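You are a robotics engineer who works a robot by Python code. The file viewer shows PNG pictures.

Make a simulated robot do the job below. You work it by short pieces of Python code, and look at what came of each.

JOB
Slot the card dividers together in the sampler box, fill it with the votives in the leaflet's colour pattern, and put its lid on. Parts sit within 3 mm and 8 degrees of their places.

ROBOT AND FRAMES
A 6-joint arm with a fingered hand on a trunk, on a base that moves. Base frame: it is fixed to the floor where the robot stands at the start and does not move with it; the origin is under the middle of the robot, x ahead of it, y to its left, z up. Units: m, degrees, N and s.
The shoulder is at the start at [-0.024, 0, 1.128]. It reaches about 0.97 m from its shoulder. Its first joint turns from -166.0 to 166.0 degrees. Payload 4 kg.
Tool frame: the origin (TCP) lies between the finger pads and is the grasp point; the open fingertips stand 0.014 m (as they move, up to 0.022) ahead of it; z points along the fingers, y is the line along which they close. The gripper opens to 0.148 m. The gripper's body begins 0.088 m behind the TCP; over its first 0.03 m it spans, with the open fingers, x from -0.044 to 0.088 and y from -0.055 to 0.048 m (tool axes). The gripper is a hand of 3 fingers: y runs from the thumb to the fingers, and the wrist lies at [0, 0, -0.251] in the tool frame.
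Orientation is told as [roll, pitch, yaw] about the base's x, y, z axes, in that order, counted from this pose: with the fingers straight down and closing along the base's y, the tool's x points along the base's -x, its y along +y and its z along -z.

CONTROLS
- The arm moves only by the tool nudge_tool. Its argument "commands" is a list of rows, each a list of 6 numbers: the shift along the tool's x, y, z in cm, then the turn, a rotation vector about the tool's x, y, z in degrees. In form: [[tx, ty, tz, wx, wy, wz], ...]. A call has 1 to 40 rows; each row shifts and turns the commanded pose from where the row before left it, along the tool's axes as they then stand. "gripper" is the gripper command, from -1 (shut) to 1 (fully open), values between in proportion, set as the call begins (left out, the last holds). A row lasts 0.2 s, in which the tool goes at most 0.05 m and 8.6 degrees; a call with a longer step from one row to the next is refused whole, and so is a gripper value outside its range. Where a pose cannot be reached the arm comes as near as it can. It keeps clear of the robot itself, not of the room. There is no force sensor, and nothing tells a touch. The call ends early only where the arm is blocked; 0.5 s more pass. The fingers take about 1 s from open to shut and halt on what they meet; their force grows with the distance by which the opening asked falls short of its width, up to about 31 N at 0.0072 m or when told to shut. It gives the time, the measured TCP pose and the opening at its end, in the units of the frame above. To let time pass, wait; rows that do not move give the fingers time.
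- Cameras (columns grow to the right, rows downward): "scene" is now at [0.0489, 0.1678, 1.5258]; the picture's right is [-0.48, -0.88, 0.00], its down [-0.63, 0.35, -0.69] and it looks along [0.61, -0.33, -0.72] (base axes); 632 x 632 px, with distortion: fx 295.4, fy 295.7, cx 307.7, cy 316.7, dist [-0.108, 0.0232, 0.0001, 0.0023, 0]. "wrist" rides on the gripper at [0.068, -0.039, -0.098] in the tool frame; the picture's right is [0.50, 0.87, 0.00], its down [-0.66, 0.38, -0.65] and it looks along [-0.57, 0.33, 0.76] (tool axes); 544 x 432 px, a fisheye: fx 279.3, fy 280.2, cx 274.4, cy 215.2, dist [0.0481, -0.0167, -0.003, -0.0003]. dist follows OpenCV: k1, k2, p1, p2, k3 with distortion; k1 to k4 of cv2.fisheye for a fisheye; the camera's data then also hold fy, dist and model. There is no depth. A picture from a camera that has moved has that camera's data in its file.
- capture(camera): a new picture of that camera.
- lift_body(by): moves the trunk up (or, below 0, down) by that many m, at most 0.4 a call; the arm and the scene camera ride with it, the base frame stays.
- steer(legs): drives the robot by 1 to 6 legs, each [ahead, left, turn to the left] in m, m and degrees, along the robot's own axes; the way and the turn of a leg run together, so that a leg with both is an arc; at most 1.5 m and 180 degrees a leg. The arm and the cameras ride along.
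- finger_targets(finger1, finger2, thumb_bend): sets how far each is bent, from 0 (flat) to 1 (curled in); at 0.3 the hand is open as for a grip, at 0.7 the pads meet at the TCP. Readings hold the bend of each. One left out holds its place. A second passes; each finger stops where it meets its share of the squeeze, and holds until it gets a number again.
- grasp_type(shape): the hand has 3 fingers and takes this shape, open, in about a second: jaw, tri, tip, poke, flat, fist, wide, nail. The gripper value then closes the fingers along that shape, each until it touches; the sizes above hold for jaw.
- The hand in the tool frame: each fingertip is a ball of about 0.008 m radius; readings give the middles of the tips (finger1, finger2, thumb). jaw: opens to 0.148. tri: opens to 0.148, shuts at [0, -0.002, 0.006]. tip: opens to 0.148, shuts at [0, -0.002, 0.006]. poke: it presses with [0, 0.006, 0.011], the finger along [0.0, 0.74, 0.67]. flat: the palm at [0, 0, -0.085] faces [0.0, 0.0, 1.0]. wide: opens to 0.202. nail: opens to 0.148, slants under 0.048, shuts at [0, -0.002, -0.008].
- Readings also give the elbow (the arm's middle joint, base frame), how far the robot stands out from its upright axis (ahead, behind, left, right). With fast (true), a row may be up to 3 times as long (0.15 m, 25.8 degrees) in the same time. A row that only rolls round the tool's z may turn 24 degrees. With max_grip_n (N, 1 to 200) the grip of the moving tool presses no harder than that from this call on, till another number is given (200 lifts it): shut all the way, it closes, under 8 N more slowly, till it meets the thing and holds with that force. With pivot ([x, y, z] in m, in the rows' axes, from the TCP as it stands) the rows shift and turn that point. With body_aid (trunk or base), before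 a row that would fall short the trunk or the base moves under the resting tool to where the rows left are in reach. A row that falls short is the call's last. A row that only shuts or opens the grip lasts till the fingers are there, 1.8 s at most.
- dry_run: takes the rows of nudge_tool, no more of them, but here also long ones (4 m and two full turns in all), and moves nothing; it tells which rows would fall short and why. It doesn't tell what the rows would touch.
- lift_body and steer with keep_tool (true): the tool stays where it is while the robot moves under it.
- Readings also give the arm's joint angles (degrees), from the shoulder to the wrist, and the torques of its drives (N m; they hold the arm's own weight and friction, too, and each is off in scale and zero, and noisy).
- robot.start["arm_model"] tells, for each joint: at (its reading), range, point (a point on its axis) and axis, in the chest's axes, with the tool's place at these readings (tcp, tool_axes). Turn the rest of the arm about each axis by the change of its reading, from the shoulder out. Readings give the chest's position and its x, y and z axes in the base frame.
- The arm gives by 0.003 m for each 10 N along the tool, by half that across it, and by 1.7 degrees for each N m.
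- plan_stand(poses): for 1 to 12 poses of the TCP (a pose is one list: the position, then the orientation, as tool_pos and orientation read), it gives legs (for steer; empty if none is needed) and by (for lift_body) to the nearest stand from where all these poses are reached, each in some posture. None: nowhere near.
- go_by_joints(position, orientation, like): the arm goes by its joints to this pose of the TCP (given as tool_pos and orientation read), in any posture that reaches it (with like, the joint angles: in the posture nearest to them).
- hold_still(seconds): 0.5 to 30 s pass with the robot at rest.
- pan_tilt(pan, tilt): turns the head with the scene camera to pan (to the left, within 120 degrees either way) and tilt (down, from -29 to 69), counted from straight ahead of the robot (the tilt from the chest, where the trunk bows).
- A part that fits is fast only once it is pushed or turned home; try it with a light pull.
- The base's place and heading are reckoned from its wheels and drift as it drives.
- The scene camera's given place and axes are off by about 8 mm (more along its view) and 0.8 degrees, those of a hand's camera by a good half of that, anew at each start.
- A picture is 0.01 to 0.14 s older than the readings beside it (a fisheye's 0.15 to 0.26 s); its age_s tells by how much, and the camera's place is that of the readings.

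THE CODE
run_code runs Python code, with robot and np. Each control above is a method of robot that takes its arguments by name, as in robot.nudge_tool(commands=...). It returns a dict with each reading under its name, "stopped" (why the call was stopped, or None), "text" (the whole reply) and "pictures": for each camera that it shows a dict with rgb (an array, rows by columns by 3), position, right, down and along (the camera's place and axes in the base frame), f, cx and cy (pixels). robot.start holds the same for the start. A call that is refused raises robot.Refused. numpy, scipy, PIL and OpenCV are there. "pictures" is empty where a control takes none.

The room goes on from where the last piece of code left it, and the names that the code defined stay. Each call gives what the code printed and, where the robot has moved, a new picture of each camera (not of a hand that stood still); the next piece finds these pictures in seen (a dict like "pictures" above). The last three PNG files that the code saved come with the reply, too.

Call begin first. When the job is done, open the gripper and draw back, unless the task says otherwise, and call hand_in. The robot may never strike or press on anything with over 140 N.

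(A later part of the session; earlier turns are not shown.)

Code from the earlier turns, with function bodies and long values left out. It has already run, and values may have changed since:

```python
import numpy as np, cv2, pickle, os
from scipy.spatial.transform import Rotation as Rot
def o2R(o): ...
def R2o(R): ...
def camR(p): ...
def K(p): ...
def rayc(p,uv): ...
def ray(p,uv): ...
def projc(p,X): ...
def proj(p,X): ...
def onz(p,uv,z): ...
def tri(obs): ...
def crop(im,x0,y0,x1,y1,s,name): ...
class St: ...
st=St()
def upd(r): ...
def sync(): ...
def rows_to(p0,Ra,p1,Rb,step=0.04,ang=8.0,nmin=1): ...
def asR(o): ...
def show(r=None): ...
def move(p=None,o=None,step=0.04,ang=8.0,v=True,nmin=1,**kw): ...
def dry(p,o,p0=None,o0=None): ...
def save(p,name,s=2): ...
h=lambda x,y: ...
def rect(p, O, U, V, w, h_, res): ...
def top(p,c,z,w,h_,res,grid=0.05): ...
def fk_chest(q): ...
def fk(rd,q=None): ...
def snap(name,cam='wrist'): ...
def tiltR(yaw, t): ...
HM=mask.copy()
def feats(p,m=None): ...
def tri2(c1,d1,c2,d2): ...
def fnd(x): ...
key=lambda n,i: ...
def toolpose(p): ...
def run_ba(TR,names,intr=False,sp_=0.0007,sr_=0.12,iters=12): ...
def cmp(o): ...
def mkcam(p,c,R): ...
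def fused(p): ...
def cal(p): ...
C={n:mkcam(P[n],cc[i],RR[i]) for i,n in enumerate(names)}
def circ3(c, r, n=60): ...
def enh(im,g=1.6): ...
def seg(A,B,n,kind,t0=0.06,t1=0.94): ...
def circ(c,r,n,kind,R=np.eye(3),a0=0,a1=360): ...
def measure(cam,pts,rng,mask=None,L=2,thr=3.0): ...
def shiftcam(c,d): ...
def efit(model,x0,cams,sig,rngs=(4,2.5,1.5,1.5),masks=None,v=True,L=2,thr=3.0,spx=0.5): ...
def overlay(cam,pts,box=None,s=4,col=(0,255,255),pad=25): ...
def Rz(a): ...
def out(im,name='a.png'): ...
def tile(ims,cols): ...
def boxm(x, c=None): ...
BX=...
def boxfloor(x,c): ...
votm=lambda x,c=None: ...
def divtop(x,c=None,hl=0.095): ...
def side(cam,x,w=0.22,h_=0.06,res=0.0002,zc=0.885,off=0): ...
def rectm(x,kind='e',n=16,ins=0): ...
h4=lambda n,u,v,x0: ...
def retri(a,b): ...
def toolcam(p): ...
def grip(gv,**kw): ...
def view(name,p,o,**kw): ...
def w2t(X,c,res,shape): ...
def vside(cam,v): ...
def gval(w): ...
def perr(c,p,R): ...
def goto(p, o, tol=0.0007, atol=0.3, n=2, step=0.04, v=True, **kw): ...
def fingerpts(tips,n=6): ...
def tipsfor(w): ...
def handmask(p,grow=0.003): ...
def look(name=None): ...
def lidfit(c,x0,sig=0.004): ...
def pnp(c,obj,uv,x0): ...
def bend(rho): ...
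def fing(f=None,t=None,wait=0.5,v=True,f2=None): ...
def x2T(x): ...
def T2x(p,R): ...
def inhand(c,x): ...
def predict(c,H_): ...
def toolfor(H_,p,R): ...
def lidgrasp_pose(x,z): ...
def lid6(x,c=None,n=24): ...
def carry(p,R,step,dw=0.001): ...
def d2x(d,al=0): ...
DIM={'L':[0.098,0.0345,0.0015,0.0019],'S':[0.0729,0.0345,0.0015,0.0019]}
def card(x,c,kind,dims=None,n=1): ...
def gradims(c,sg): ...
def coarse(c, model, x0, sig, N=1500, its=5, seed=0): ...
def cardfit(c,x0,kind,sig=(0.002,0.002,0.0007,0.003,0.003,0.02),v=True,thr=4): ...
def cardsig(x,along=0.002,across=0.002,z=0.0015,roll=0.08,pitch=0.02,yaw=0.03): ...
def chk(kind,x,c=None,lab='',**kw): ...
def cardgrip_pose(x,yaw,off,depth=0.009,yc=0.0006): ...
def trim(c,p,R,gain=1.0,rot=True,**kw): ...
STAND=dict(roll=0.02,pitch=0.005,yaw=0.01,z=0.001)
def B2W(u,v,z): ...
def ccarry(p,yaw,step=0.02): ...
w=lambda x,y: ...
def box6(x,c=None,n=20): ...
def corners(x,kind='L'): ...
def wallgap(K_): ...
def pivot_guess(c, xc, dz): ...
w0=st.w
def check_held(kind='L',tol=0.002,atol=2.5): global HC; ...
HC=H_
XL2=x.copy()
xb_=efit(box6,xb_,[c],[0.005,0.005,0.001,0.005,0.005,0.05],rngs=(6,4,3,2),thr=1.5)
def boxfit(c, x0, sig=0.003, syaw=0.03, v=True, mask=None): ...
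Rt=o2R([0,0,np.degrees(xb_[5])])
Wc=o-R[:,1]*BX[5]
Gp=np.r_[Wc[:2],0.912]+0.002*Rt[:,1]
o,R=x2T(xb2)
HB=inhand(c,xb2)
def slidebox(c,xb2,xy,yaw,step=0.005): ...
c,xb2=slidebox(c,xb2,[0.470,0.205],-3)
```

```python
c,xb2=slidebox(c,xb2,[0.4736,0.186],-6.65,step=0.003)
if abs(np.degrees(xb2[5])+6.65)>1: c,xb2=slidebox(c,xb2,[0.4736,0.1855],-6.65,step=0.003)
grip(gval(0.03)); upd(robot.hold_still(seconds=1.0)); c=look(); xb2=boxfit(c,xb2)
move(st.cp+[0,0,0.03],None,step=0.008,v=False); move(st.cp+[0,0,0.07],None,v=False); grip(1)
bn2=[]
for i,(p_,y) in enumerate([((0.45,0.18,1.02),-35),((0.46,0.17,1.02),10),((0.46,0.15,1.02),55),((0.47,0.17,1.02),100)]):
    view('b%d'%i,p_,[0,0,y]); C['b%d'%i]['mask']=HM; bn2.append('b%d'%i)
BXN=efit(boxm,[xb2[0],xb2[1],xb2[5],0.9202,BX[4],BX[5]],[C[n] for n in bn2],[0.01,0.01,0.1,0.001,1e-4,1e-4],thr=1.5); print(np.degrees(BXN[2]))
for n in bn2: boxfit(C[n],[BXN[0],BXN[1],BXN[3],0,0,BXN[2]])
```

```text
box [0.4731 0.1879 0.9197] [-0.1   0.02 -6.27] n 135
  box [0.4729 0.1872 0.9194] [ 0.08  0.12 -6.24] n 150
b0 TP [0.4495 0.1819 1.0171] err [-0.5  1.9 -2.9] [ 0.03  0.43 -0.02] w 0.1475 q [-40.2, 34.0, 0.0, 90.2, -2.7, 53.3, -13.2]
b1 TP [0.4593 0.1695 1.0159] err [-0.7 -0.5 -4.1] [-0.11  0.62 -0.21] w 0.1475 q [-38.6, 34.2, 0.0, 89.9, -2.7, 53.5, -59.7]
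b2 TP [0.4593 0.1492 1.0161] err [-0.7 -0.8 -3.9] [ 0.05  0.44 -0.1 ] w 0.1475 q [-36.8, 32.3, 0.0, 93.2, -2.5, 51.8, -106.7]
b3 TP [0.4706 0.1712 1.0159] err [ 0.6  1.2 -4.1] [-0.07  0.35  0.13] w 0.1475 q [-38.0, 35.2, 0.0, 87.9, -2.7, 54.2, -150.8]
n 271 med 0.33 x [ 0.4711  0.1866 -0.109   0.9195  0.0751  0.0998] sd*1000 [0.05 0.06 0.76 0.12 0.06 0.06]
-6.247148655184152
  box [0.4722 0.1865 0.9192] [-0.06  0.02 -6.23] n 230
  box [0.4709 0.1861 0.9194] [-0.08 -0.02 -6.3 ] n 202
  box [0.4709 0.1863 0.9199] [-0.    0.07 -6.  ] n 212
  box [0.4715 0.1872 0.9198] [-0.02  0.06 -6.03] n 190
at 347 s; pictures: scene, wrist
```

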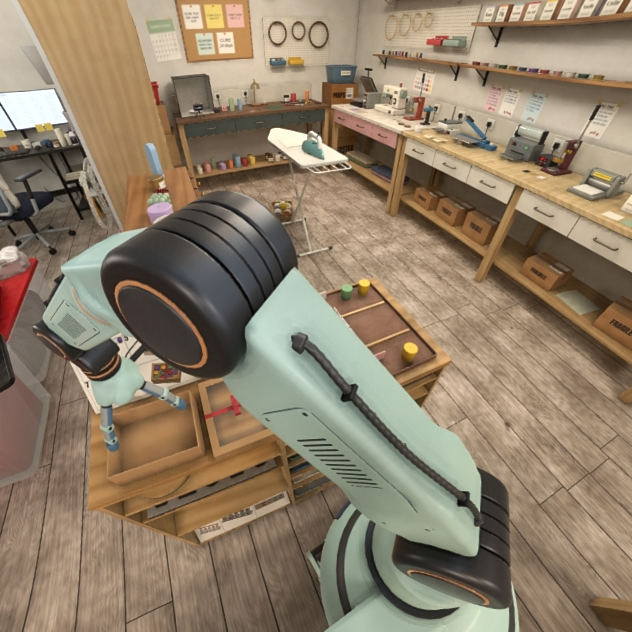

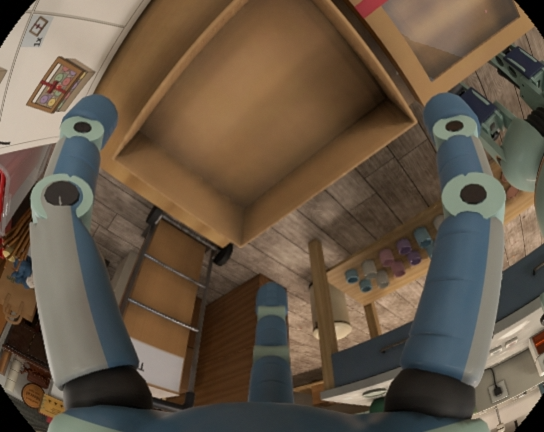

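```python
BX0=BX.copy(); BX=BX.copy(); BX[:3]=[0.4713,0.1866,np.radians(-6.15)]; XB=np.array([BX[0],BX[1],0.9198,0,0,BX[2]])
st.cp=st.cp+[0,0,-0.003]; st.cR=Rot.from_rotvec([0,np.radians(0.4),0]).as_matrix()@st.cR
def yawto(target,p=None,z=None):
    # turn the long way if need be (keeps the last joint in range)
    y0=st.yaw; n=int(np.ceil(abs(target-y0)/80)); p0=st.cp.copy(); p=p0 if p is None else np.array(p,float)
    for i in range(1,max(n,1)+1): move(p0+(p-p0)*i/max(n,1),[0,0,y0+(target-y0)*i/max(n,1)],v=False)
    st.yaw=target
def pick_card(kind,x,off,depth=0.010):
    global HC,w0
    yaw=np.degrees(x[5]); Gp,GR=cardgrip_pose(x,yaw,off,depth,0.0035)
    grip(gval(0.030),max_grip_n=7); upd(robot.hold_still(seconds=0.5))
    c=goto(Gp+[0,0,0.028],GR,n=1,v=False); c,x,H_=chk(kind,x,c,lab='hover',along=0.003,**STAND)
    assert st.nin>(110 if kind=='L' else 70)
    Gp,GR=cardgrip_pose(x,np.degrees(x[5]),off,depth,0.0035); trim(c,Gp,GR,step=0.006)
    c,x,H_=chk(kind,x,lab='down',**STAND)
    if abs(H_[0][1]+0.0035)>0.001:
        Gp,GR=cardgrip_pose(x,np.degrees(x[5]),off,depth,0.0035); trim(c,Gp,GR,rot=False); c,x,H_=chk(kind,x,lab='trim',**STAND)
    grip(gval(0.022)); grip(-1); upd(robot.hold_still(seconds=1.5)); c,x,H_=chk(kind,x,lab='shut',roll=0.08,yaw=0.04); print(st.w,st.r['fingertips'])
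    HC=H_; move(st.cp+[0,0,0.008],None,step=0.004,v=False); upd(robot.hold_still(seconds=0.5)); c=look(); c,x,H_=chk(kind,predict(c,HC),c,lab='lift',roll=0.05,yaw=0.03)
    HC=H_; w0=st.w; return c,x
st.yaw=100; yawto(20,[0.47,0.0,1.03]); yawto(-3,[0.51,-0.40,1.0])
c,x=pick_card('L',XL2,0.025)
ccarry([x[0],x[1],1.01],np.degrees(x[5]),0.012); check_held()
ccarry([0.46,-0.05,1.01],30); check_held()
yb=np.degrees(XB[5]); ccarry(B2W(-0.025,0,1.0),yb+90-12); c,x,H_=check_held()
```

```text
hover card [ 0.5332 -0.4073  0.8993] [ 0.06  0.23 -3.2 ] | in hand mm [-24.3  -2.5  23.6] [-0.   0.2 -0.3] n 172
down card [ 0.533  -0.408   0.8989] [ 0.17  0.19 -3.15] | in hand mm [-25.9  -3.4  -3.7] [-0.1  0.1  0.2] n 175
shut card [ 0.5327 -0.4088  0.8991] [ 1.62  0.19 -3.03] | in hand mm [-25.6  -3.8  -3.9] [-1.5  0.2  0. ] n 138
0.0035 [[0.0062, 0.0045, 0.005], [-0.0067, 0.0032, 0.005], [-0.0012, -0.0115, 0.0064]]
lift card [ 0.5329 -0.408   0.9064] [ 1.85  1.41 -2.64] | in hand mm [-25.8  -3.8  -3.7] [-1.7  1.4 -0.3] n 140
 card [ 0.5333 -0.4084  1.0101] [ 0.14 -0.07 -2.49] | in hand mm [-25.9  -3.9  -3.8] [-1.9  1.5 -0.4] n 139
 card [ 0.4604 -0.0502  1.0081] [-0.13  0.7  30.16] | in hand mm [-25.9  -3.8  -3.4] [-2.   1.9 -0.6] n 123
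 card [0.4465 0.1892 1.0001] [-0.47  0.44 71.88] | in hand mm [-25.9  -3.8  -3.5] [-1.9  1.9 -0.6] n 135
at 375 s; pictures: scene, wrist
```

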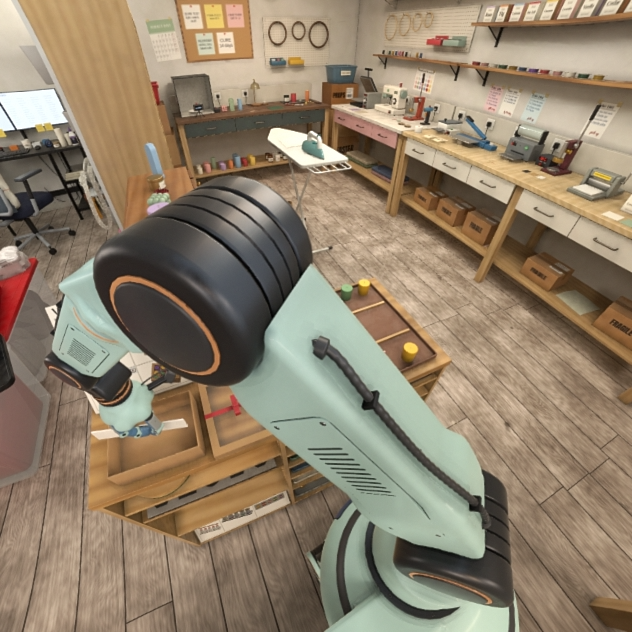

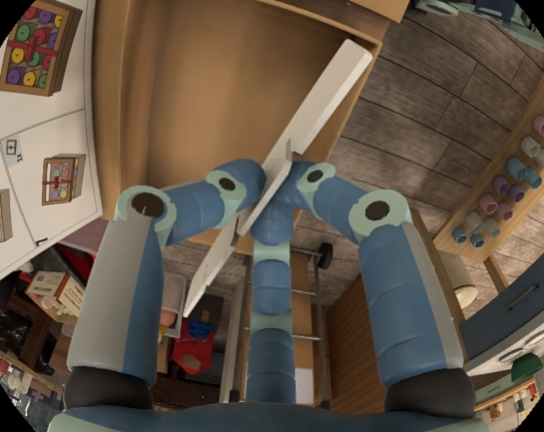

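```python
def maskcards(c,items,grow=4):
    m=c['mask'].copy()
    for kind,x in items:
        hl,H,ht,_=DIM[kind];o,R=x2T(x);a=np.linspace(-hl,hl,13)
        for i in range(12):
            V_=np.array([o+R@[s,b,z] for s in a[i:i+2] for b in(-ht,ht) for z in(0,-H)])
            t=np.zeros_like(m); cv2.fillConvexPoly(t,cv2.convexHull(proj(c,V_).round().astype(np.int32)),255)
            m[cv2.dilate(t,np.ones((2*grow+1,2*grow+1),np.uint8))>0]=0
    return m
def inbox(x,xb):
    o,R=x2T(xb);p,Q=x2T(x); return T2x(R.T@(p-o),R.T@Q)
def frombox(r,xb):
    o,R=x2T(xb);p,Q=x2T(r); return T2x(o+R@p,R@Q)
def fmt(r): return 'u %.1f v %.1f z %.1f tilt %.1f %.1f yaw %.2f'%(r[0]*1e3,r[1]*1e3,r[2]*1e3,*np.degrees(r[3:]))
def rel(kind,x0=None,lab='',**kw):
    global HC
    c=look(); kw=dict(dict(roll=0.02,yaw=0.015,pitch=0.015,along=0.0015,across=0.001,z=0.001),**kw)
    x0=predict(c,HC) if x0 is None else x0
    x=cardfit(c,x0,kind,sig=cardsig(x0,**kw),v=False); n=st.nin; H_=inhand(c,x)
    xb=boxfit(c,XB,sig=0.0015,syaw=0.01,v=False,mask=maskcards(c,[(kind,x)])); r=inbox(x,xb)
    print(lab,fmt(r),'| n',n,'hand',(H_[0]*1000).round(1),'dH deg %.1f'%np.degrees(Rot.from_matrix(H_[1]@HC[1].T).magnitude()),'| box d',((xb-XB)[:3]*1000).round(1),np.degrees(xb[5]-XB[5]).round(2),'| tq',st.r['joint torques'][1],st.r['joint torques'][3])
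    st.xb=xb; st.x=x; st.H=H_; st.rel=r; return c,r
def servo(kind,u,v,z,yaw,step=0.005,ang=2,gain=1.0,rot=True,lab=''):
    # from the last relative measurement to the wanted pose in the box frame
    global HC
    c=st.c; HC=st.H; xt=frombox(np.array([u,v,z,0,0,np.radians(yaw)]),st.xb); p,R=toolfor(HC,*x2T(xt))
    if not rot: R=c['TR']; p=xt[:3]-R@HC[0]
    trim(c,p,R,gain=gain,rot=rot,step=step,ang=ang); return rel(kind,lab=lab)
HC=H_; c,r=rel('L')
c,r=servo('L',-0.025,0,0.040,78,step=0.01)
c,r=servo('L',-0.025,0,0.040,78)
out(overlay(c,card(st.x,c,'L')+st.bpts,box=(0,0,544,432),s=2))
```

```text
u -24.2 v 0.7 z 81.8 tilt -0.6 0.4 yaw 78.11 | n 136 hand [-25.9  -3.8  -3.5] dH deg 0.0 | box d [-0.8 -0.7 -1.4] -0.08 | tq -20.72 -4.64
 u -26.2 v -0.3 z 38.0 tilt 0.0 -0.3 yaw 78.07 | n 138 hand [-25.9  -3.8  -3.6] dH deg 0.1 | box d [-0.4 -0.6  0.6] 0.06 | tq -21.47 -4.41
 u -25.4 v -0.6 z 40.0 tilt 0.2 0.1 yaw 78.07 | n 137 hand [-25.9  -3.8  -3.5] dH deg 0.1 | box d [-0.2 -0.4 -0. ] 0.02 | tq -20.8 -4.48
at 378 s; pictures: scene, wrist, a.png
```

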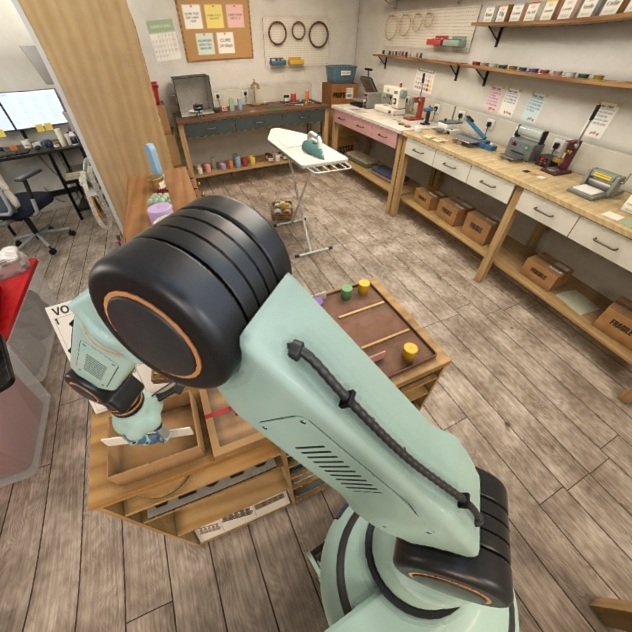

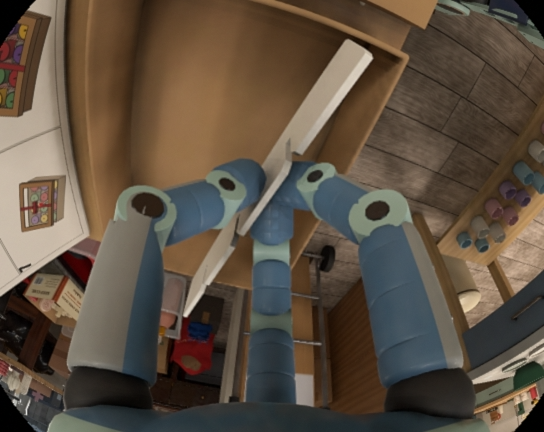

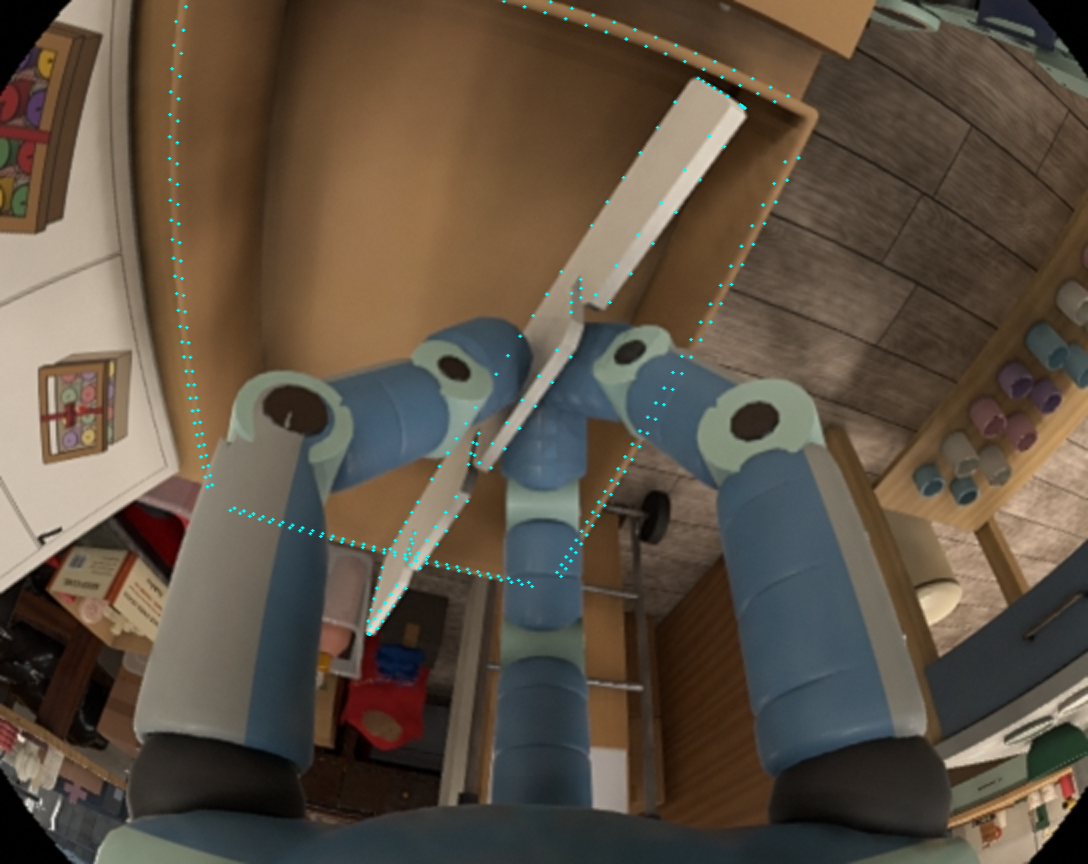

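```python
c,r=servo('L',-0.025,0,0.026,78,step=0.004,rot=False)
assert abs(r[2]-0.026)<0.002
c,r=servo('L',-0.025,0,-0.015,78,step=0.006)
c,r=servo('L',-0.025,0,-0.016,84,ang=1.5)
```

```text
u -24.1 v 0.0 z 25.6 tilt 0.2 0.2 yaw 78.03 | n 137 hand [-25.9  -3.8  -3.5] dH deg 0.0 | box d [ 0.4 -0.8  0.4] 0.07 | tq -21.67 -4.37
 u -24.2 v -0.1 z -15.3 tilt 0.0 0.3 yaw 78.07 | n 137 hand [-26.   -3.8  -3.5] dH deg 0.2 | box d [ 0.9 -0.4  0.4] 0.01 | tq -22.5 -3.79
 u -25.1 v 1.0 z -15.6 tilt -0.3 -0.0 yaw 83.98 | n 139 hand [-26.   -3.8  -3.4] dH deg 0.0 | box d [-0.3 -0.5 -0.3] 0.05 | tq -21.86 -3.85
at 383 s; pictures: scene, wrist
```

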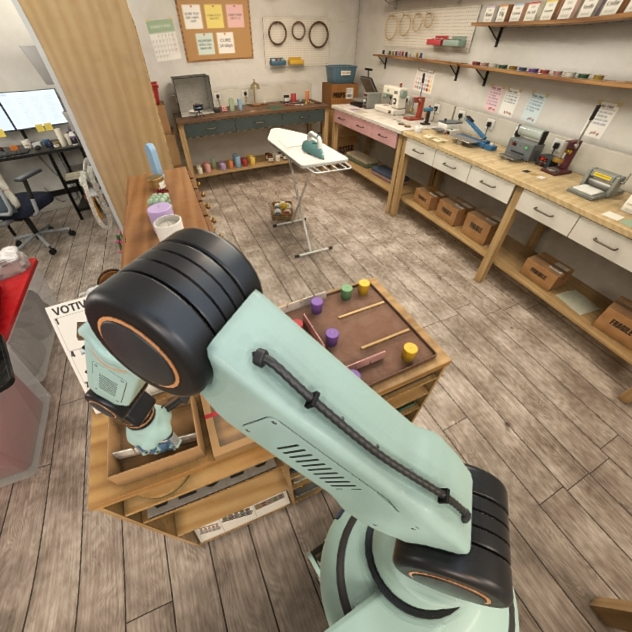

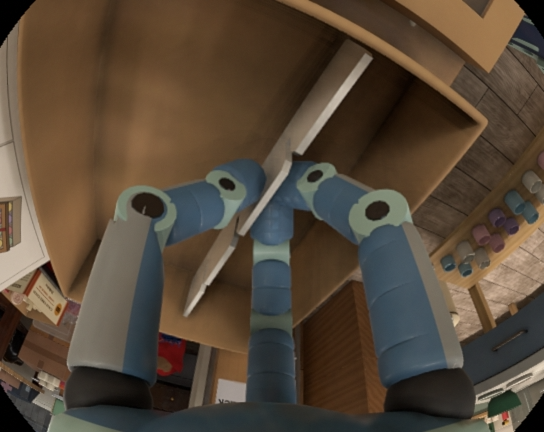

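```python
c,r=servo('L',-0.025,0,-0.018,90,ang=1.5)
c,r=servo('L',-0.025,0,-0.0205,90,rot=False)
c,r=servo('L',-0.025,0,-0.022,90,rot=False)
c,r=servo('L',-0.025,0,-0.0235,90,rot=False)
```

```text
u -24.8 v -0.5 z -17.7 tilt -0.5 0.1 yaw 90.22 | n 134 hand [-25.7  -3.9  -3.9] dH deg 0.3 | box d [ 0.1 -0.5  0.3] -0.2 | tq -22.16 -4.0
 u -25.1 v -0.3 z -20.9 tilt -0.4 0.0 yaw 89.97 | n 133 hand [-25.8  -3.8  -3.5] dH deg 0.1 | box d [-0.2 -0.6 -0.4] -0.02 | tq -22.18 -3.82
 u -25.1 v -0.3 z -22.0 tilt -0.5 0.1 yaw 89.94 | n 133 hand [-25.8  -3.8  -3.4] dH deg 0.1 | box d [-0.4 -0.7  0.2] 0.01 | tq -22.17 -3.87
 u -25.0 v 1.4 z -23.4 tilt -0.1 0.1 yaw 89.86 | n 137 hand [-26.8  -3.5  -2.8] dH deg 0.4 | box d [-0.1 -0.8  0.1] -0.05 | tq -20.8 -3.52
at 388 s; pictures: scene, wrist
```

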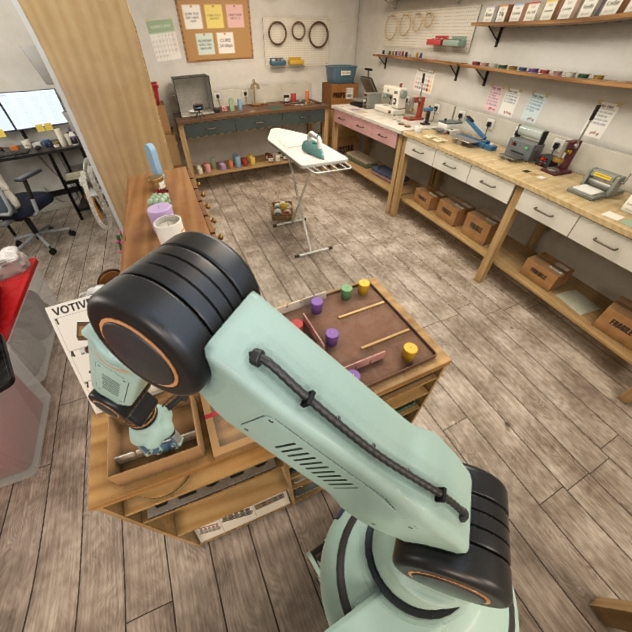

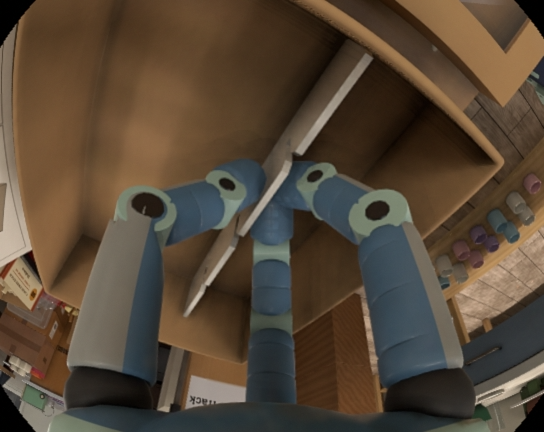

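```python
x_=predict(c,HC)
fing(0.0155,0.0135); c,r=rel('L',x_,roll=0.05,yaw=0.02,along=0.0007)
fing(0.024,0.020); c,r=rel('L',st.x,roll=0.05,yaw=0.02,along=0.0007)
out(overlay(c,card(st.x,c,'L')+st.bpts,box=(100,0,460,380),s=3))
```

```text
tips [[0.014, 0.0082, 0.0058], [-0.0156, 0.0087, 0.0059], [-0.001, -0.0132, 0.0064]] w 0.0112
 u -24.8 v 0.5 z -22.8 tilt -0.1 0.1 yaw 89.85 | n 141 hand [-25.8  -3.7  -4.6] dH deg 0.3 | box d [ 0.6 -1.   0.1] 0.01 | tq -22.11 -4.03
tips [[0.0209, 0.0134, 0.0064], [-0.0212, 0.0123, 0.0064], [0.0003, -0.0216, 0.006]] w 0.0246
 u -24.8 v 0.5 z -22.8 tilt -0.1 0.1 yaw 89.84 | n 167 hand [-25.8  -3.7  -4.6] dH deg 0.4 | box d [ 0.6 -1.   0.1] 0.0 | tq -22.23 -3.94
at 391 s; pictures: scene, wrist, a.png
```

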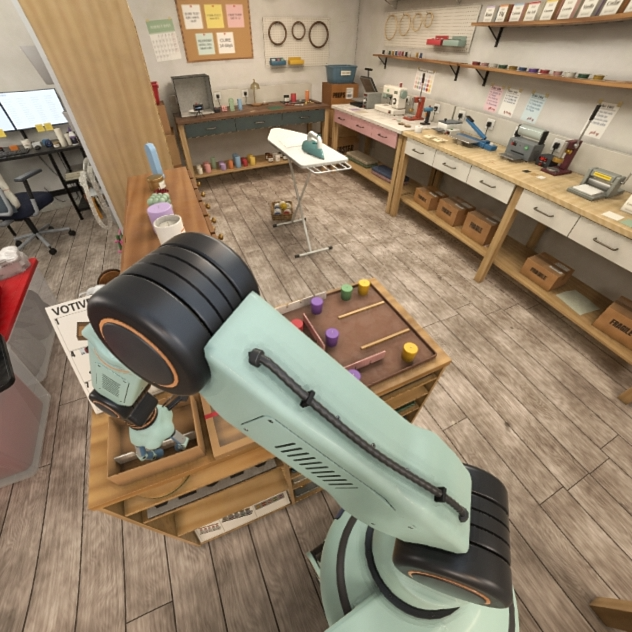

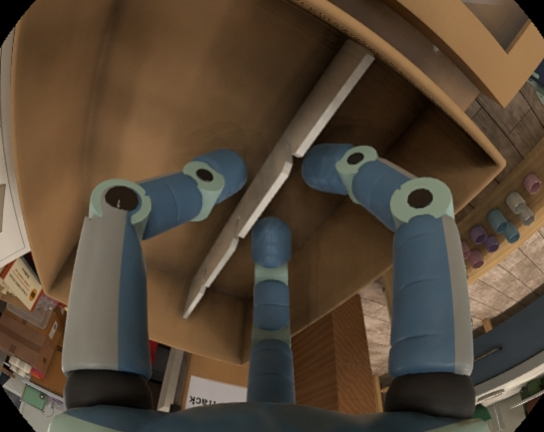

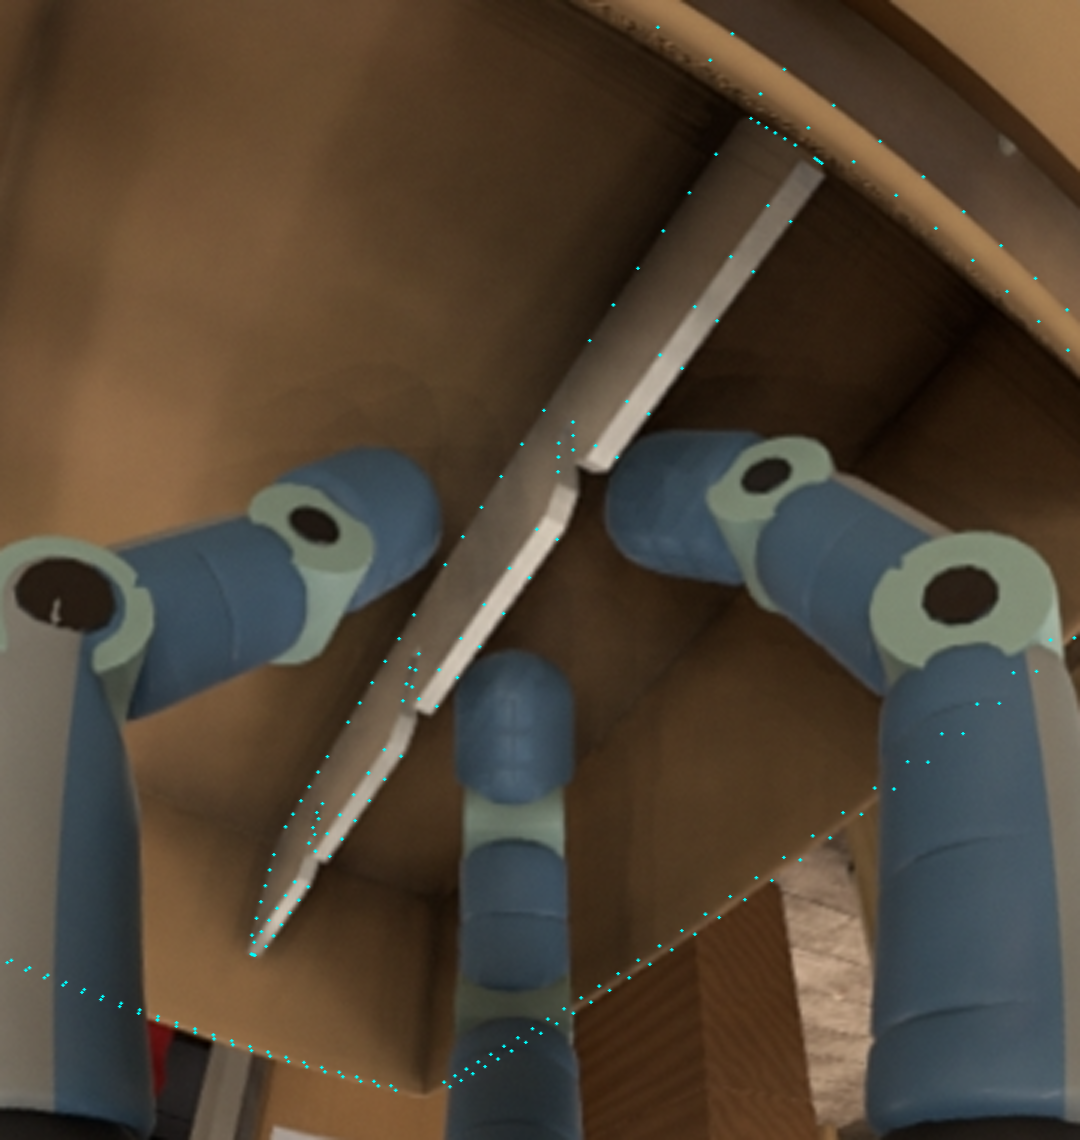

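```python
RLN=st.rel.copy()
move(st.cp+[0,0,0.025],None,step=0.005,v=False); move(st.cp+[0,0,0.09],None,v=False)
st.yaw=R2o(st.cR)[2]; yawto(0,[0.47,-0.05,1.02]); yawto(-92.3,[0.66,-0.31,0.99])
XL1=np.array([0.7132,-0.3353,0.899,0,0,np.radians(-92.3)])
for n in('c0','c11','e0'): cardfit(C[n],XL1,'L')
print(dry([0.716,-0.31,0.96],[0,0,-92.3])[:120]); print(dry([0.716,-0.31,0.895],[0,0,-92.3])[:120])
move([0.705,-0.31,0.96],[0,0,-92.3])
c,x=pick_card('L',XL1,0.025)
```

```text
card [ 0.7144 -0.3353  0.8986] [  0.    -0.17 -92.1 ] n 169 d mm [ 1.2  0.  -0.4]
  card [ 0.7133 -0.3352  0.8982] [  0.03   0.03 -92.38] n 181 d mm [ 0.1  0.1 -0.8]
  card [ 0.7136 -0.3342  0.8992] [  0.07  -0.13 -92.27] n 132 d mm [0.4 1.1 0.2]
every row is in reach
fingertips at the last pose, as now bent (base frame): [[0.73, -0.29, 0.953], [0.727, -0.332, 0.95
every row is in reach
fingertips at the last pose, as now bent (base frame): [[0.729, -0.29, 0.888], [0.727, -0.332, 0.8
t 401.4 p [ 0.7053 -0.3111  0.9582] o [-0.1, 0.1, -92.3] w 0.0247 err mm [ 0.3 -1.1 -1.8] deg [0.1 0.1 0. ] q [11.7, 61.8, 0.0, 44.2, 1.0, 70.3, -9.8]
hover card [ 0.7132 -0.3356  0.899 ] [  0.2    0.01 -92.35] | in hand mm [-24.6  -2.6  24.1] [-0.1  0.4  0.1] n 167
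down card [ 0.7138 -0.3356  0.8999] [  0.1   -0.1  -92.38] | in hand mm [-25.7  -3.   -4.7] [ 0. -0.  0.] n 173
shut card [ 0.7142 -0.3353  0.9005] [  0.57  -2.35 -90.61] | in hand mm [-25.3  -2.6  -5.3] [-2.2  0.5 -1.7] n 146
0.003 [[0.0077, 0.0042, 0.0052], [-0.0063, 0.0049, 0.0047], [-0.0002, -0.0103, 0.0057]]
lift card [ 0.7135 -0.3351  0.9073] [  2.93  -2.52 -91.92] | in hand mm [-25.8  -3.5  -4.2] [-2.3  2.9 -0.4] n 136
at 412 s; pictures: scene, wrist
```

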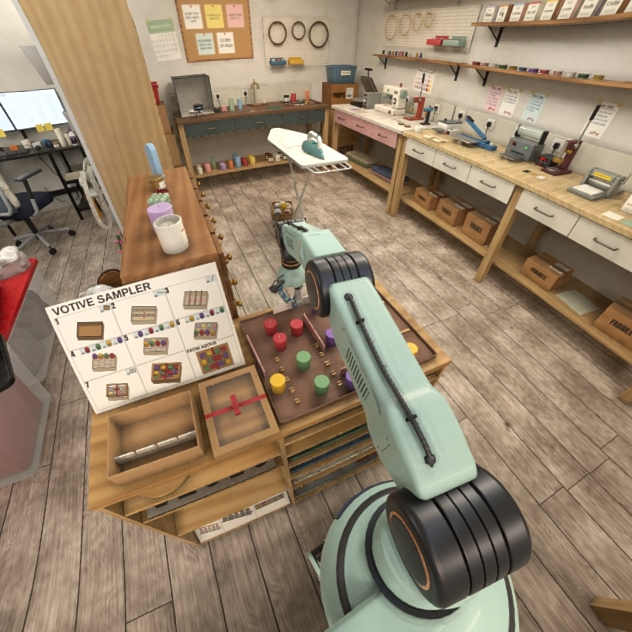

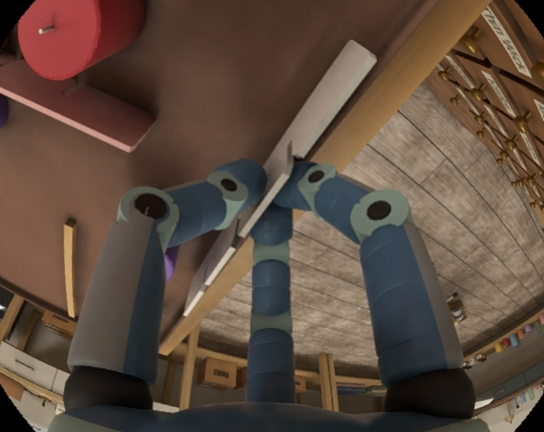

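```python
move(st.cp+[0,0,0.015],None,step=0.004,v=False); upd(robot.hold_still(seconds=0.7)); c=look(); c,x,H_=chk('L',predict(c,HC),c,lab='lift2',roll=0.04,yaw=0.03,pitch=0.04)
HC=H_
upd(robot.nudge_tool(commands=[[0,0,-2.0,0,0,0],[0,0,1.0,0,0,0],[0,0,-1.0,0,0,0],[0,0,2.0,0,0,0],[0,0,-2.0,0,0,0],[0,0,2.0,0,0,0]])); upd(robot.hold_still(seconds=2)); c=look(); c,x,H_=chk('L',predict(c,HC),c,lab='shaken',roll=0.04,yaw=0.03,pitch=0.04); print(st.r['fingertips'])
```

```text
lift2 card [ 0.714  -0.3353  0.9219] [  2.73  -2.11 -90.77] | in hand mm [-25.6  -3.2  -4.3] [-2.   2.6 -1.5] n 134
shaken card [ 0.7144 -0.3361  0.9229] [  2.37  -1.88 -91.35] | in hand mm [-25.5  -3.3  -4.1] [-1.7  2.3 -1. ] n 134
[[0.007, 0.0047, 0.0044], [-0.006, 0.0042, 0.0057], [-0.0003, -0.0107, 0.0059]]
at 418 s; pictures: scene, wrist
```

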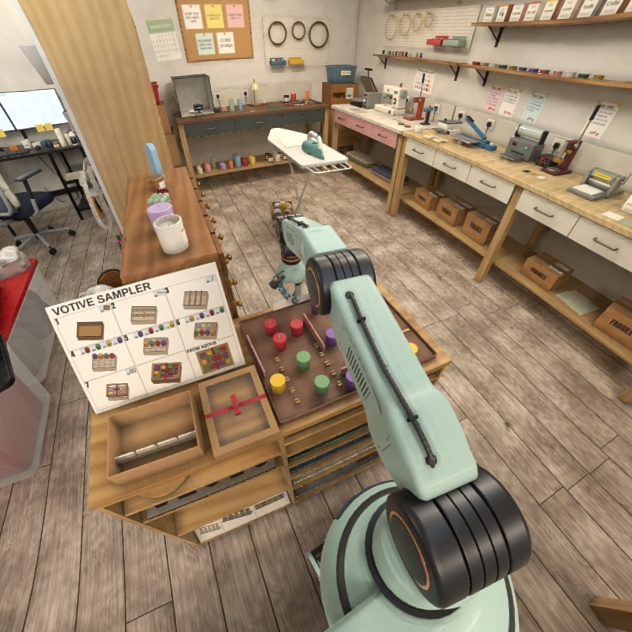

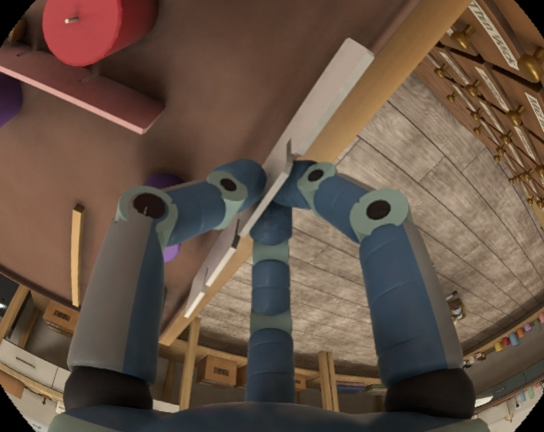

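```python
HC=H_; w0=st.w
def ccarry(p,yaw,step=0.02):
    a,R=toolfor(HC,p,Rz(np.radians(yaw))); carry(a,R,step,dw=0.004)
ccarry([0.712,-0.335,0.96],-92,0.008); ccarry([0.68,-0.33,1.01],-92,0.012); check_held(atol=3)
ccarry([0.49,-0.28,1.02],-92); ccarry([0.48,-0.08,1.02],-90); c,x,HC=check_held(atol=3)
ccarry(B2W(0.025,0,1.0),yb-78); c,x,HC=check_held(atol=3)
def rel(kind,x0=None,lab='',**kw):
    c=look(); kw=dict(dict(roll=0.02,yaw=0.015,pitch=0.015,along=0.0015,across=0.001,z=0.001),**kw)
    x0=predict(c,HC) if x0 is None else x0
    x=cardfit(c,x0,kind,sig=cardsig(x0,**kw),v=False); n=st.nin; H_=inhand(c,x)
    xb=boxfit(c,XB,sig=0.0015,syaw=0.01,v=False,mask=maskcards(c,[(kind,x)])); r=inbox(x,xb)
    print(lab,fmt(r),'| n',n,'hand',(H_[0]*1000).round(1),'dH deg %.1f'%np.degrees(Rot.from_matrix(H_[1]@HC[1].T).magnitude()),'| box d',((xb-XB)[:3]*1000).round(1),np.degrees(xb[5]-XB[5]).round(2),'| tq',st.r['joint torques'][1],st.r['joint torques'][3])
    st.xb=xb; st.x=x; st.H=H_; st.rel=r; return c,r
c,r=rel('L')
c,r=servo('L',0.025,0,0.041,-78,step=0.01)
c,r=servo('L',0.025,0,0.040,-78)
out(overlay(c,card(st.x,c,'L')+st.bpts,box=(0,0,544,432),s=2))
```

```text
card [ 0.6799 -0.3309  1.0089] [  0.14  -0.08 -92.35] | in hand mm [-25.6  -3.3  -4.1] [-1.6  2.3 -0.9] n 129
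 card [ 0.478  -0.0794  1.02  ] [  0.34  -0.   -90.6 ] | in hand mm [-25.6  -3.4  -4.3] [-1.7  2.3 -0.7] n 128
 card [0.4967 0.1836 1.0001] [ -0.16  -0.32 -84.27] | in hand mm [-25.6  -3.5  -4.4] [-1.9  2.3 -0.7] n 135
 u 25.2 v 0.8 z 79.9 tilt -0.2 -0.3 yaw -78.06 | n 135 hand [-25.6  -3.5  -4.4] dH deg 0.0 | box d [ 0.2 -1.   0.4] -0.06 | tq -24.99 -5.37
 u 24.8 v -0.9 z 40.2 tilt 0.1 0.1 yaw -77.84 | n 140 hand [-25.6  -3.4  -4.3] dH deg 0.0 | box d [ 0.2 -0.8 -0.1] -0.27 | tq -25.23 -5.43
 u 25.2 v 0.2 z 40.4 tilt 0.1 0.1 yaw -77.86 | n 139 hand [-25.6  -3.4  -4.3] dH deg 0.0 | box d [ 0.8 -1.   0.5] -0.29 | tq -25.12 -5.18
at 433 s; pictures: scene, wrist, a.png
```

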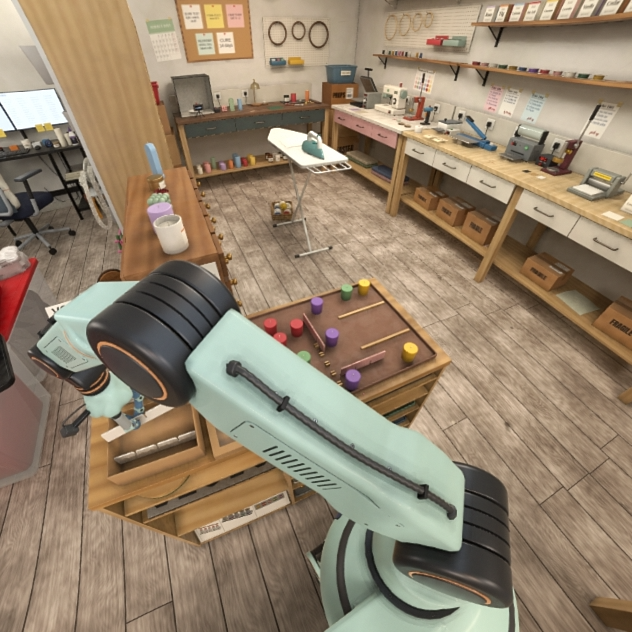

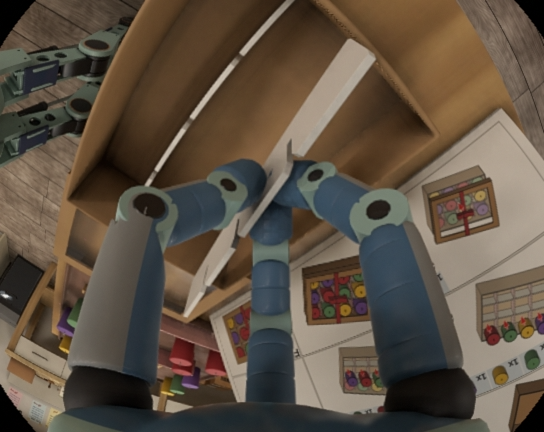

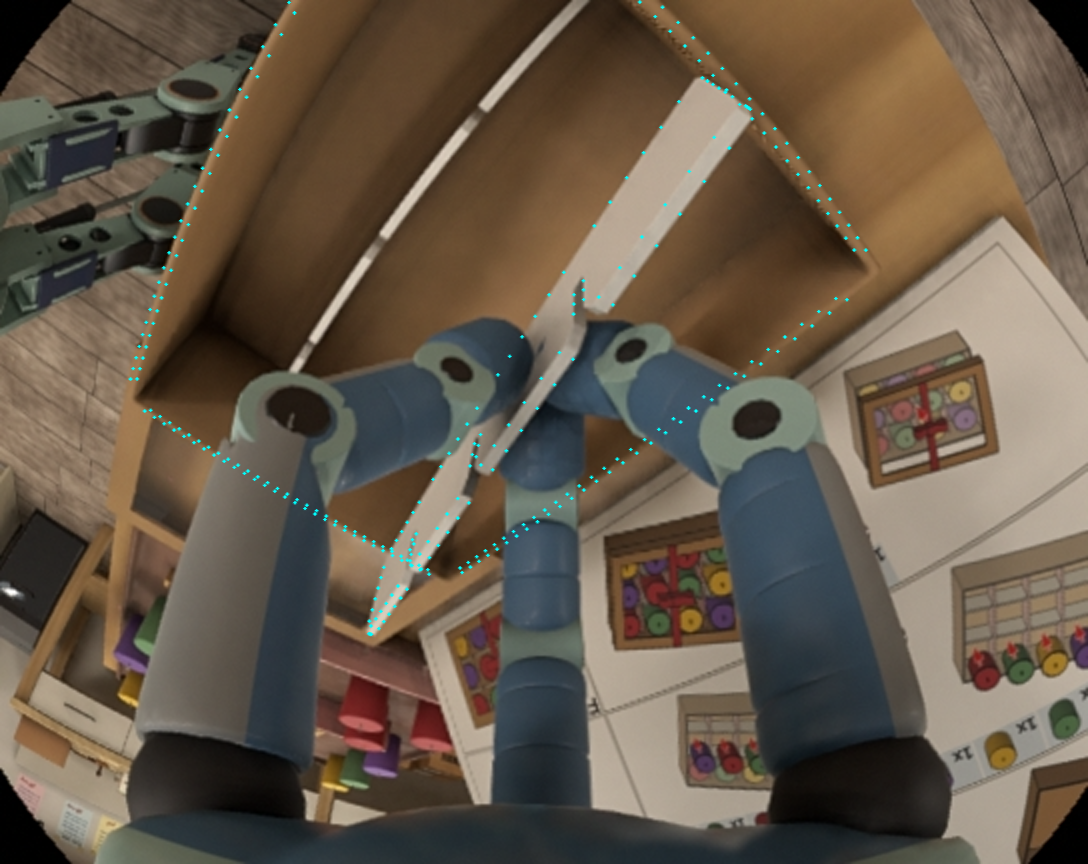

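```python
XB[1]-=0.0007; BX[1]-=0.0007
c,r=servo('L',0.025,0,0.026,-78,step=0.004,rot=False)
assert abs(r[2]-0.026)<0.002
c,r=servo('L',0.025,0,-0.015,-78,step=0.006)
c,r=servo('L',0.025,0,-0.016,-84,ang=1.5)
if abs(r[1])>0.0005: c,r=servo('L',0.025,0,-0.016,-84,rot=False)
c,r=servo('L',0.025,0,-0.018,-90,ang=1.5)
```

```text
u 24.8 v -0.1 z 25.5 tilt 0.1 0.1 yaw -77.86 | n 141 hand [-25.6  -3.5  -4.3] dH deg 0.0 | box d [ 0.6  0.1 -0.3] -0.29 | tq -25.43 -5.07
 u 24.6 v -0.7 z -14.2 tilt 0.1 -0.1 yaw -77.85 | n 135 hand [-25.6  -3.4  -4.4] dH deg 0.1 | box d [ 0.3 -0.   0.2] -0.23 | tq -25.8 -4.86
 u 24.5 v -0.1 z -15.7 tilt -0.7 0.2 yaw -83.91 | n 136 hand [-25.7  -3.3  -4.3] dH deg 0.5 | box d [ 1.1  0.2 -0.2] -0.62 | tq -25.77 -5.04
 u 25.9 v 0.5 z -18.5 tilt -0.1 0.1 yaw -90.00 | n 135 hand [-25.7  -3.2  -4.2] dH deg 0.1 | box d [ 0.4 -0.8 -0.2] -0.29 | tq -25.93 -5.08
at 440 s; pictures: scene, wrist
```

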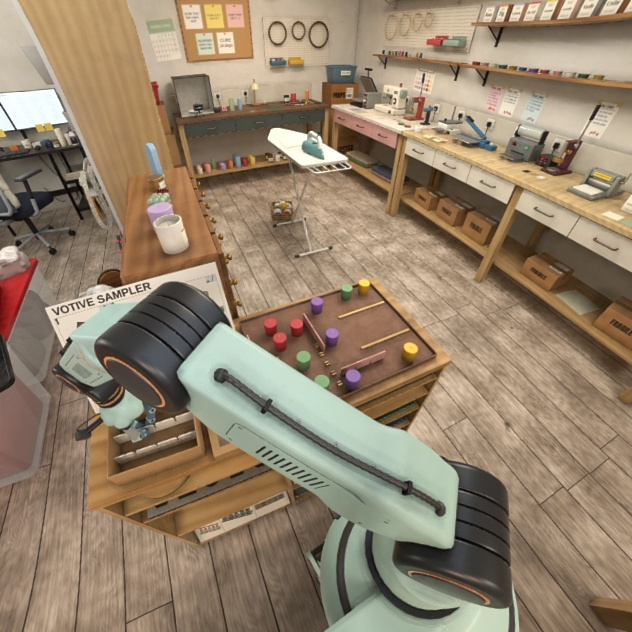

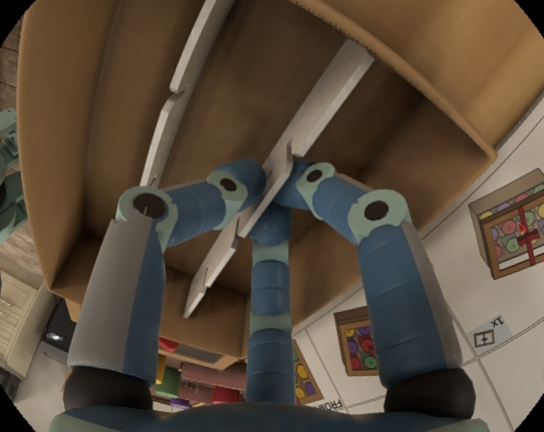

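```python
c,r=servo('L',0.025,0,-0.021,-90,rot=False)
c,r=servo('L',0.025,0,-0.0228,-90,rot=False)
x_=predict(c,HC)
fing(0.0155,0.0135); c,r=rel('L',x_,roll=0.05,yaw=0.02,along=0.0007)
fing(0.024,0.020); c,r=rel('L',st.x,roll=0.05,yaw=0.02,along=0.0007); RLF=r.copy()
xn=cardfit(c,frombox(RLN,st.xb),'L',sig=(0.002,0.001,0.0007,0.003,0.02,0.01)); print(fmt(inbox(xn,st.xb)))
```

```text
u 25.9 v 0.5 z -20.2 tilt -0.0 0.1 yaw -89.96 | n 136 hand [-25.7  -3.2  -4.2] dH deg 0.0 | box d [ 0.  -0.2  0.3] -0.33 | tq -25.82 -5.11
 u 24.6 v -0.2 z -22.9 tilt 0.1 -0.2 yaw -89.13 | n 137 hand [-25.6  -3.2  -4.4] dH deg 0.6 | box d [ 0.1 -0.4  0.2] -0.74 | tq -25.04 -4.7
tips [[0.0145, 0.008, 0.0061], [-0.0142, 0.0084, 0.005], [0.0, -0.0131, 0.0059]] w 0.0111
 u 24.6 v 0.2 z -22.8 tilt 0.1 -0.0 yaw -89.49 | n 150 hand [-25.5  -3.1  -4.7] dH deg 0.5 | box d [ 0.2 -0.6  0.1] -0.4 | tq -25.9 -4.93
tips [[0.0201, 0.0132, 0.0064], [-0.0212, 0.0122, 0.0058], [0.0, -0.0205, 0.0054]] w 0.0243
 u 24.7 v -0.1 z -22.9 tilt 0.1 -0.1 yaw -89.12 | n 169 hand [-25.5  -3.1  -4.7] dH deg 0.5 | box d [ 0.2 -0.2  0.1] -0.77 | tq -25.78 -4.94
  card [0.4469 0.1882 0.8976] [-0.08  0.12 83.57] n 63 d mm [-0.1 -1.   0.4]
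u -24.8 v -0.5 z -22.4 tilt -0.1 0.1 yaw 90.49
at 446 s; pictures: scene, wrist
```

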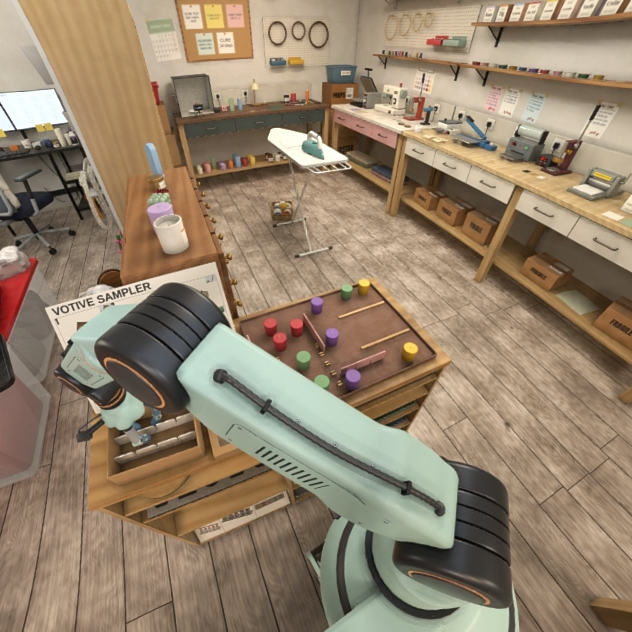

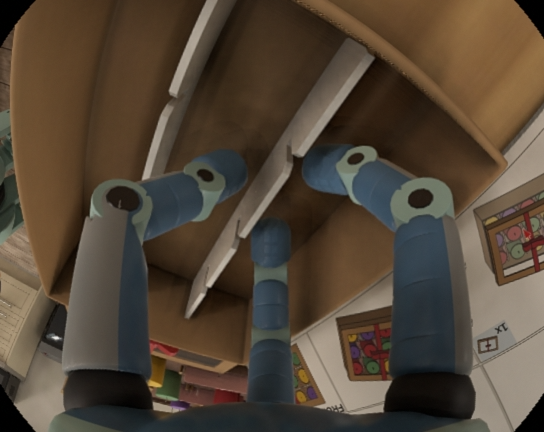

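```python
move(st.cp+[0,0,0.025],None,step=0.005,v=False); move(st.cp+[0,0,0.07],None,v=False); grip(1); st.yaw=R2o(st.cR)[2]
def survey(views,items):
    res=[]
    for p_,y in views:
        yawto(y,p_); upd(robot.hold_still(seconds=0.5)); c=look(); c['mask']=HM
        xb=boxfit(c,XB,sig=0.002,syaw=0.01,v=False); row=[]
        for kind,r0 in items:
            x0=frombox(r0,xb); x=cardfit(c,x0,kind,sig=cardsig(x0,along=0.0015,across=0.0015,z=0.001,roll=0.02,pitch=0.01,yaw=0.01),v=False); row.append(inbox(x,xb)); print('  ',kind,fmt(row[-1]),'n',st.nin)
        print('box',xb[:3],np.degrees(xb[5]).round(2)); res.append((c,xb,row))
    return res
res=survey([((0.465,0.14,0.99),-126),((0.44,0.185,0.99),-36),((0.47,0.23,0.99),54)],[('L',RLN),('L',RLF)])
c,xb,row=res[1]; out(top(c,xb[:2],0.897,0.26,0.2,0.00025,0))
```

```text
L u -24.7 v 0.2 z -21.9 tilt -0.6 0.1 yaw 90.00 n 106
   L u 24.7 v -1.9 z -23.1 tilt 0.3 0.2 yaw -89.72 n 114
box [0.472  0.1881 0.9194] -6.31
   L u -24.8 v -0.7 z -22.2 tilt -0.0 -0.3 yaw 89.91 n 179
   L u 24.4 v -1.1 z -21.4 tilt 0.0 -0.1 yaw -89.74 n 182
box [0.4723 0.1868 0.9179] -6.26
   L u -24.8 v -1.3 z -22.4 tilt 0.1 -0.1 yaw 89.82 n 109
   L u 24.7 v -0.8 z -22.9 tilt 0.1 -0.1 yaw -89.84 n 115
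box [0.4711 0.1862 0.9201] -6.25
at 458 s; pictures: scene, wrist, a.png
```

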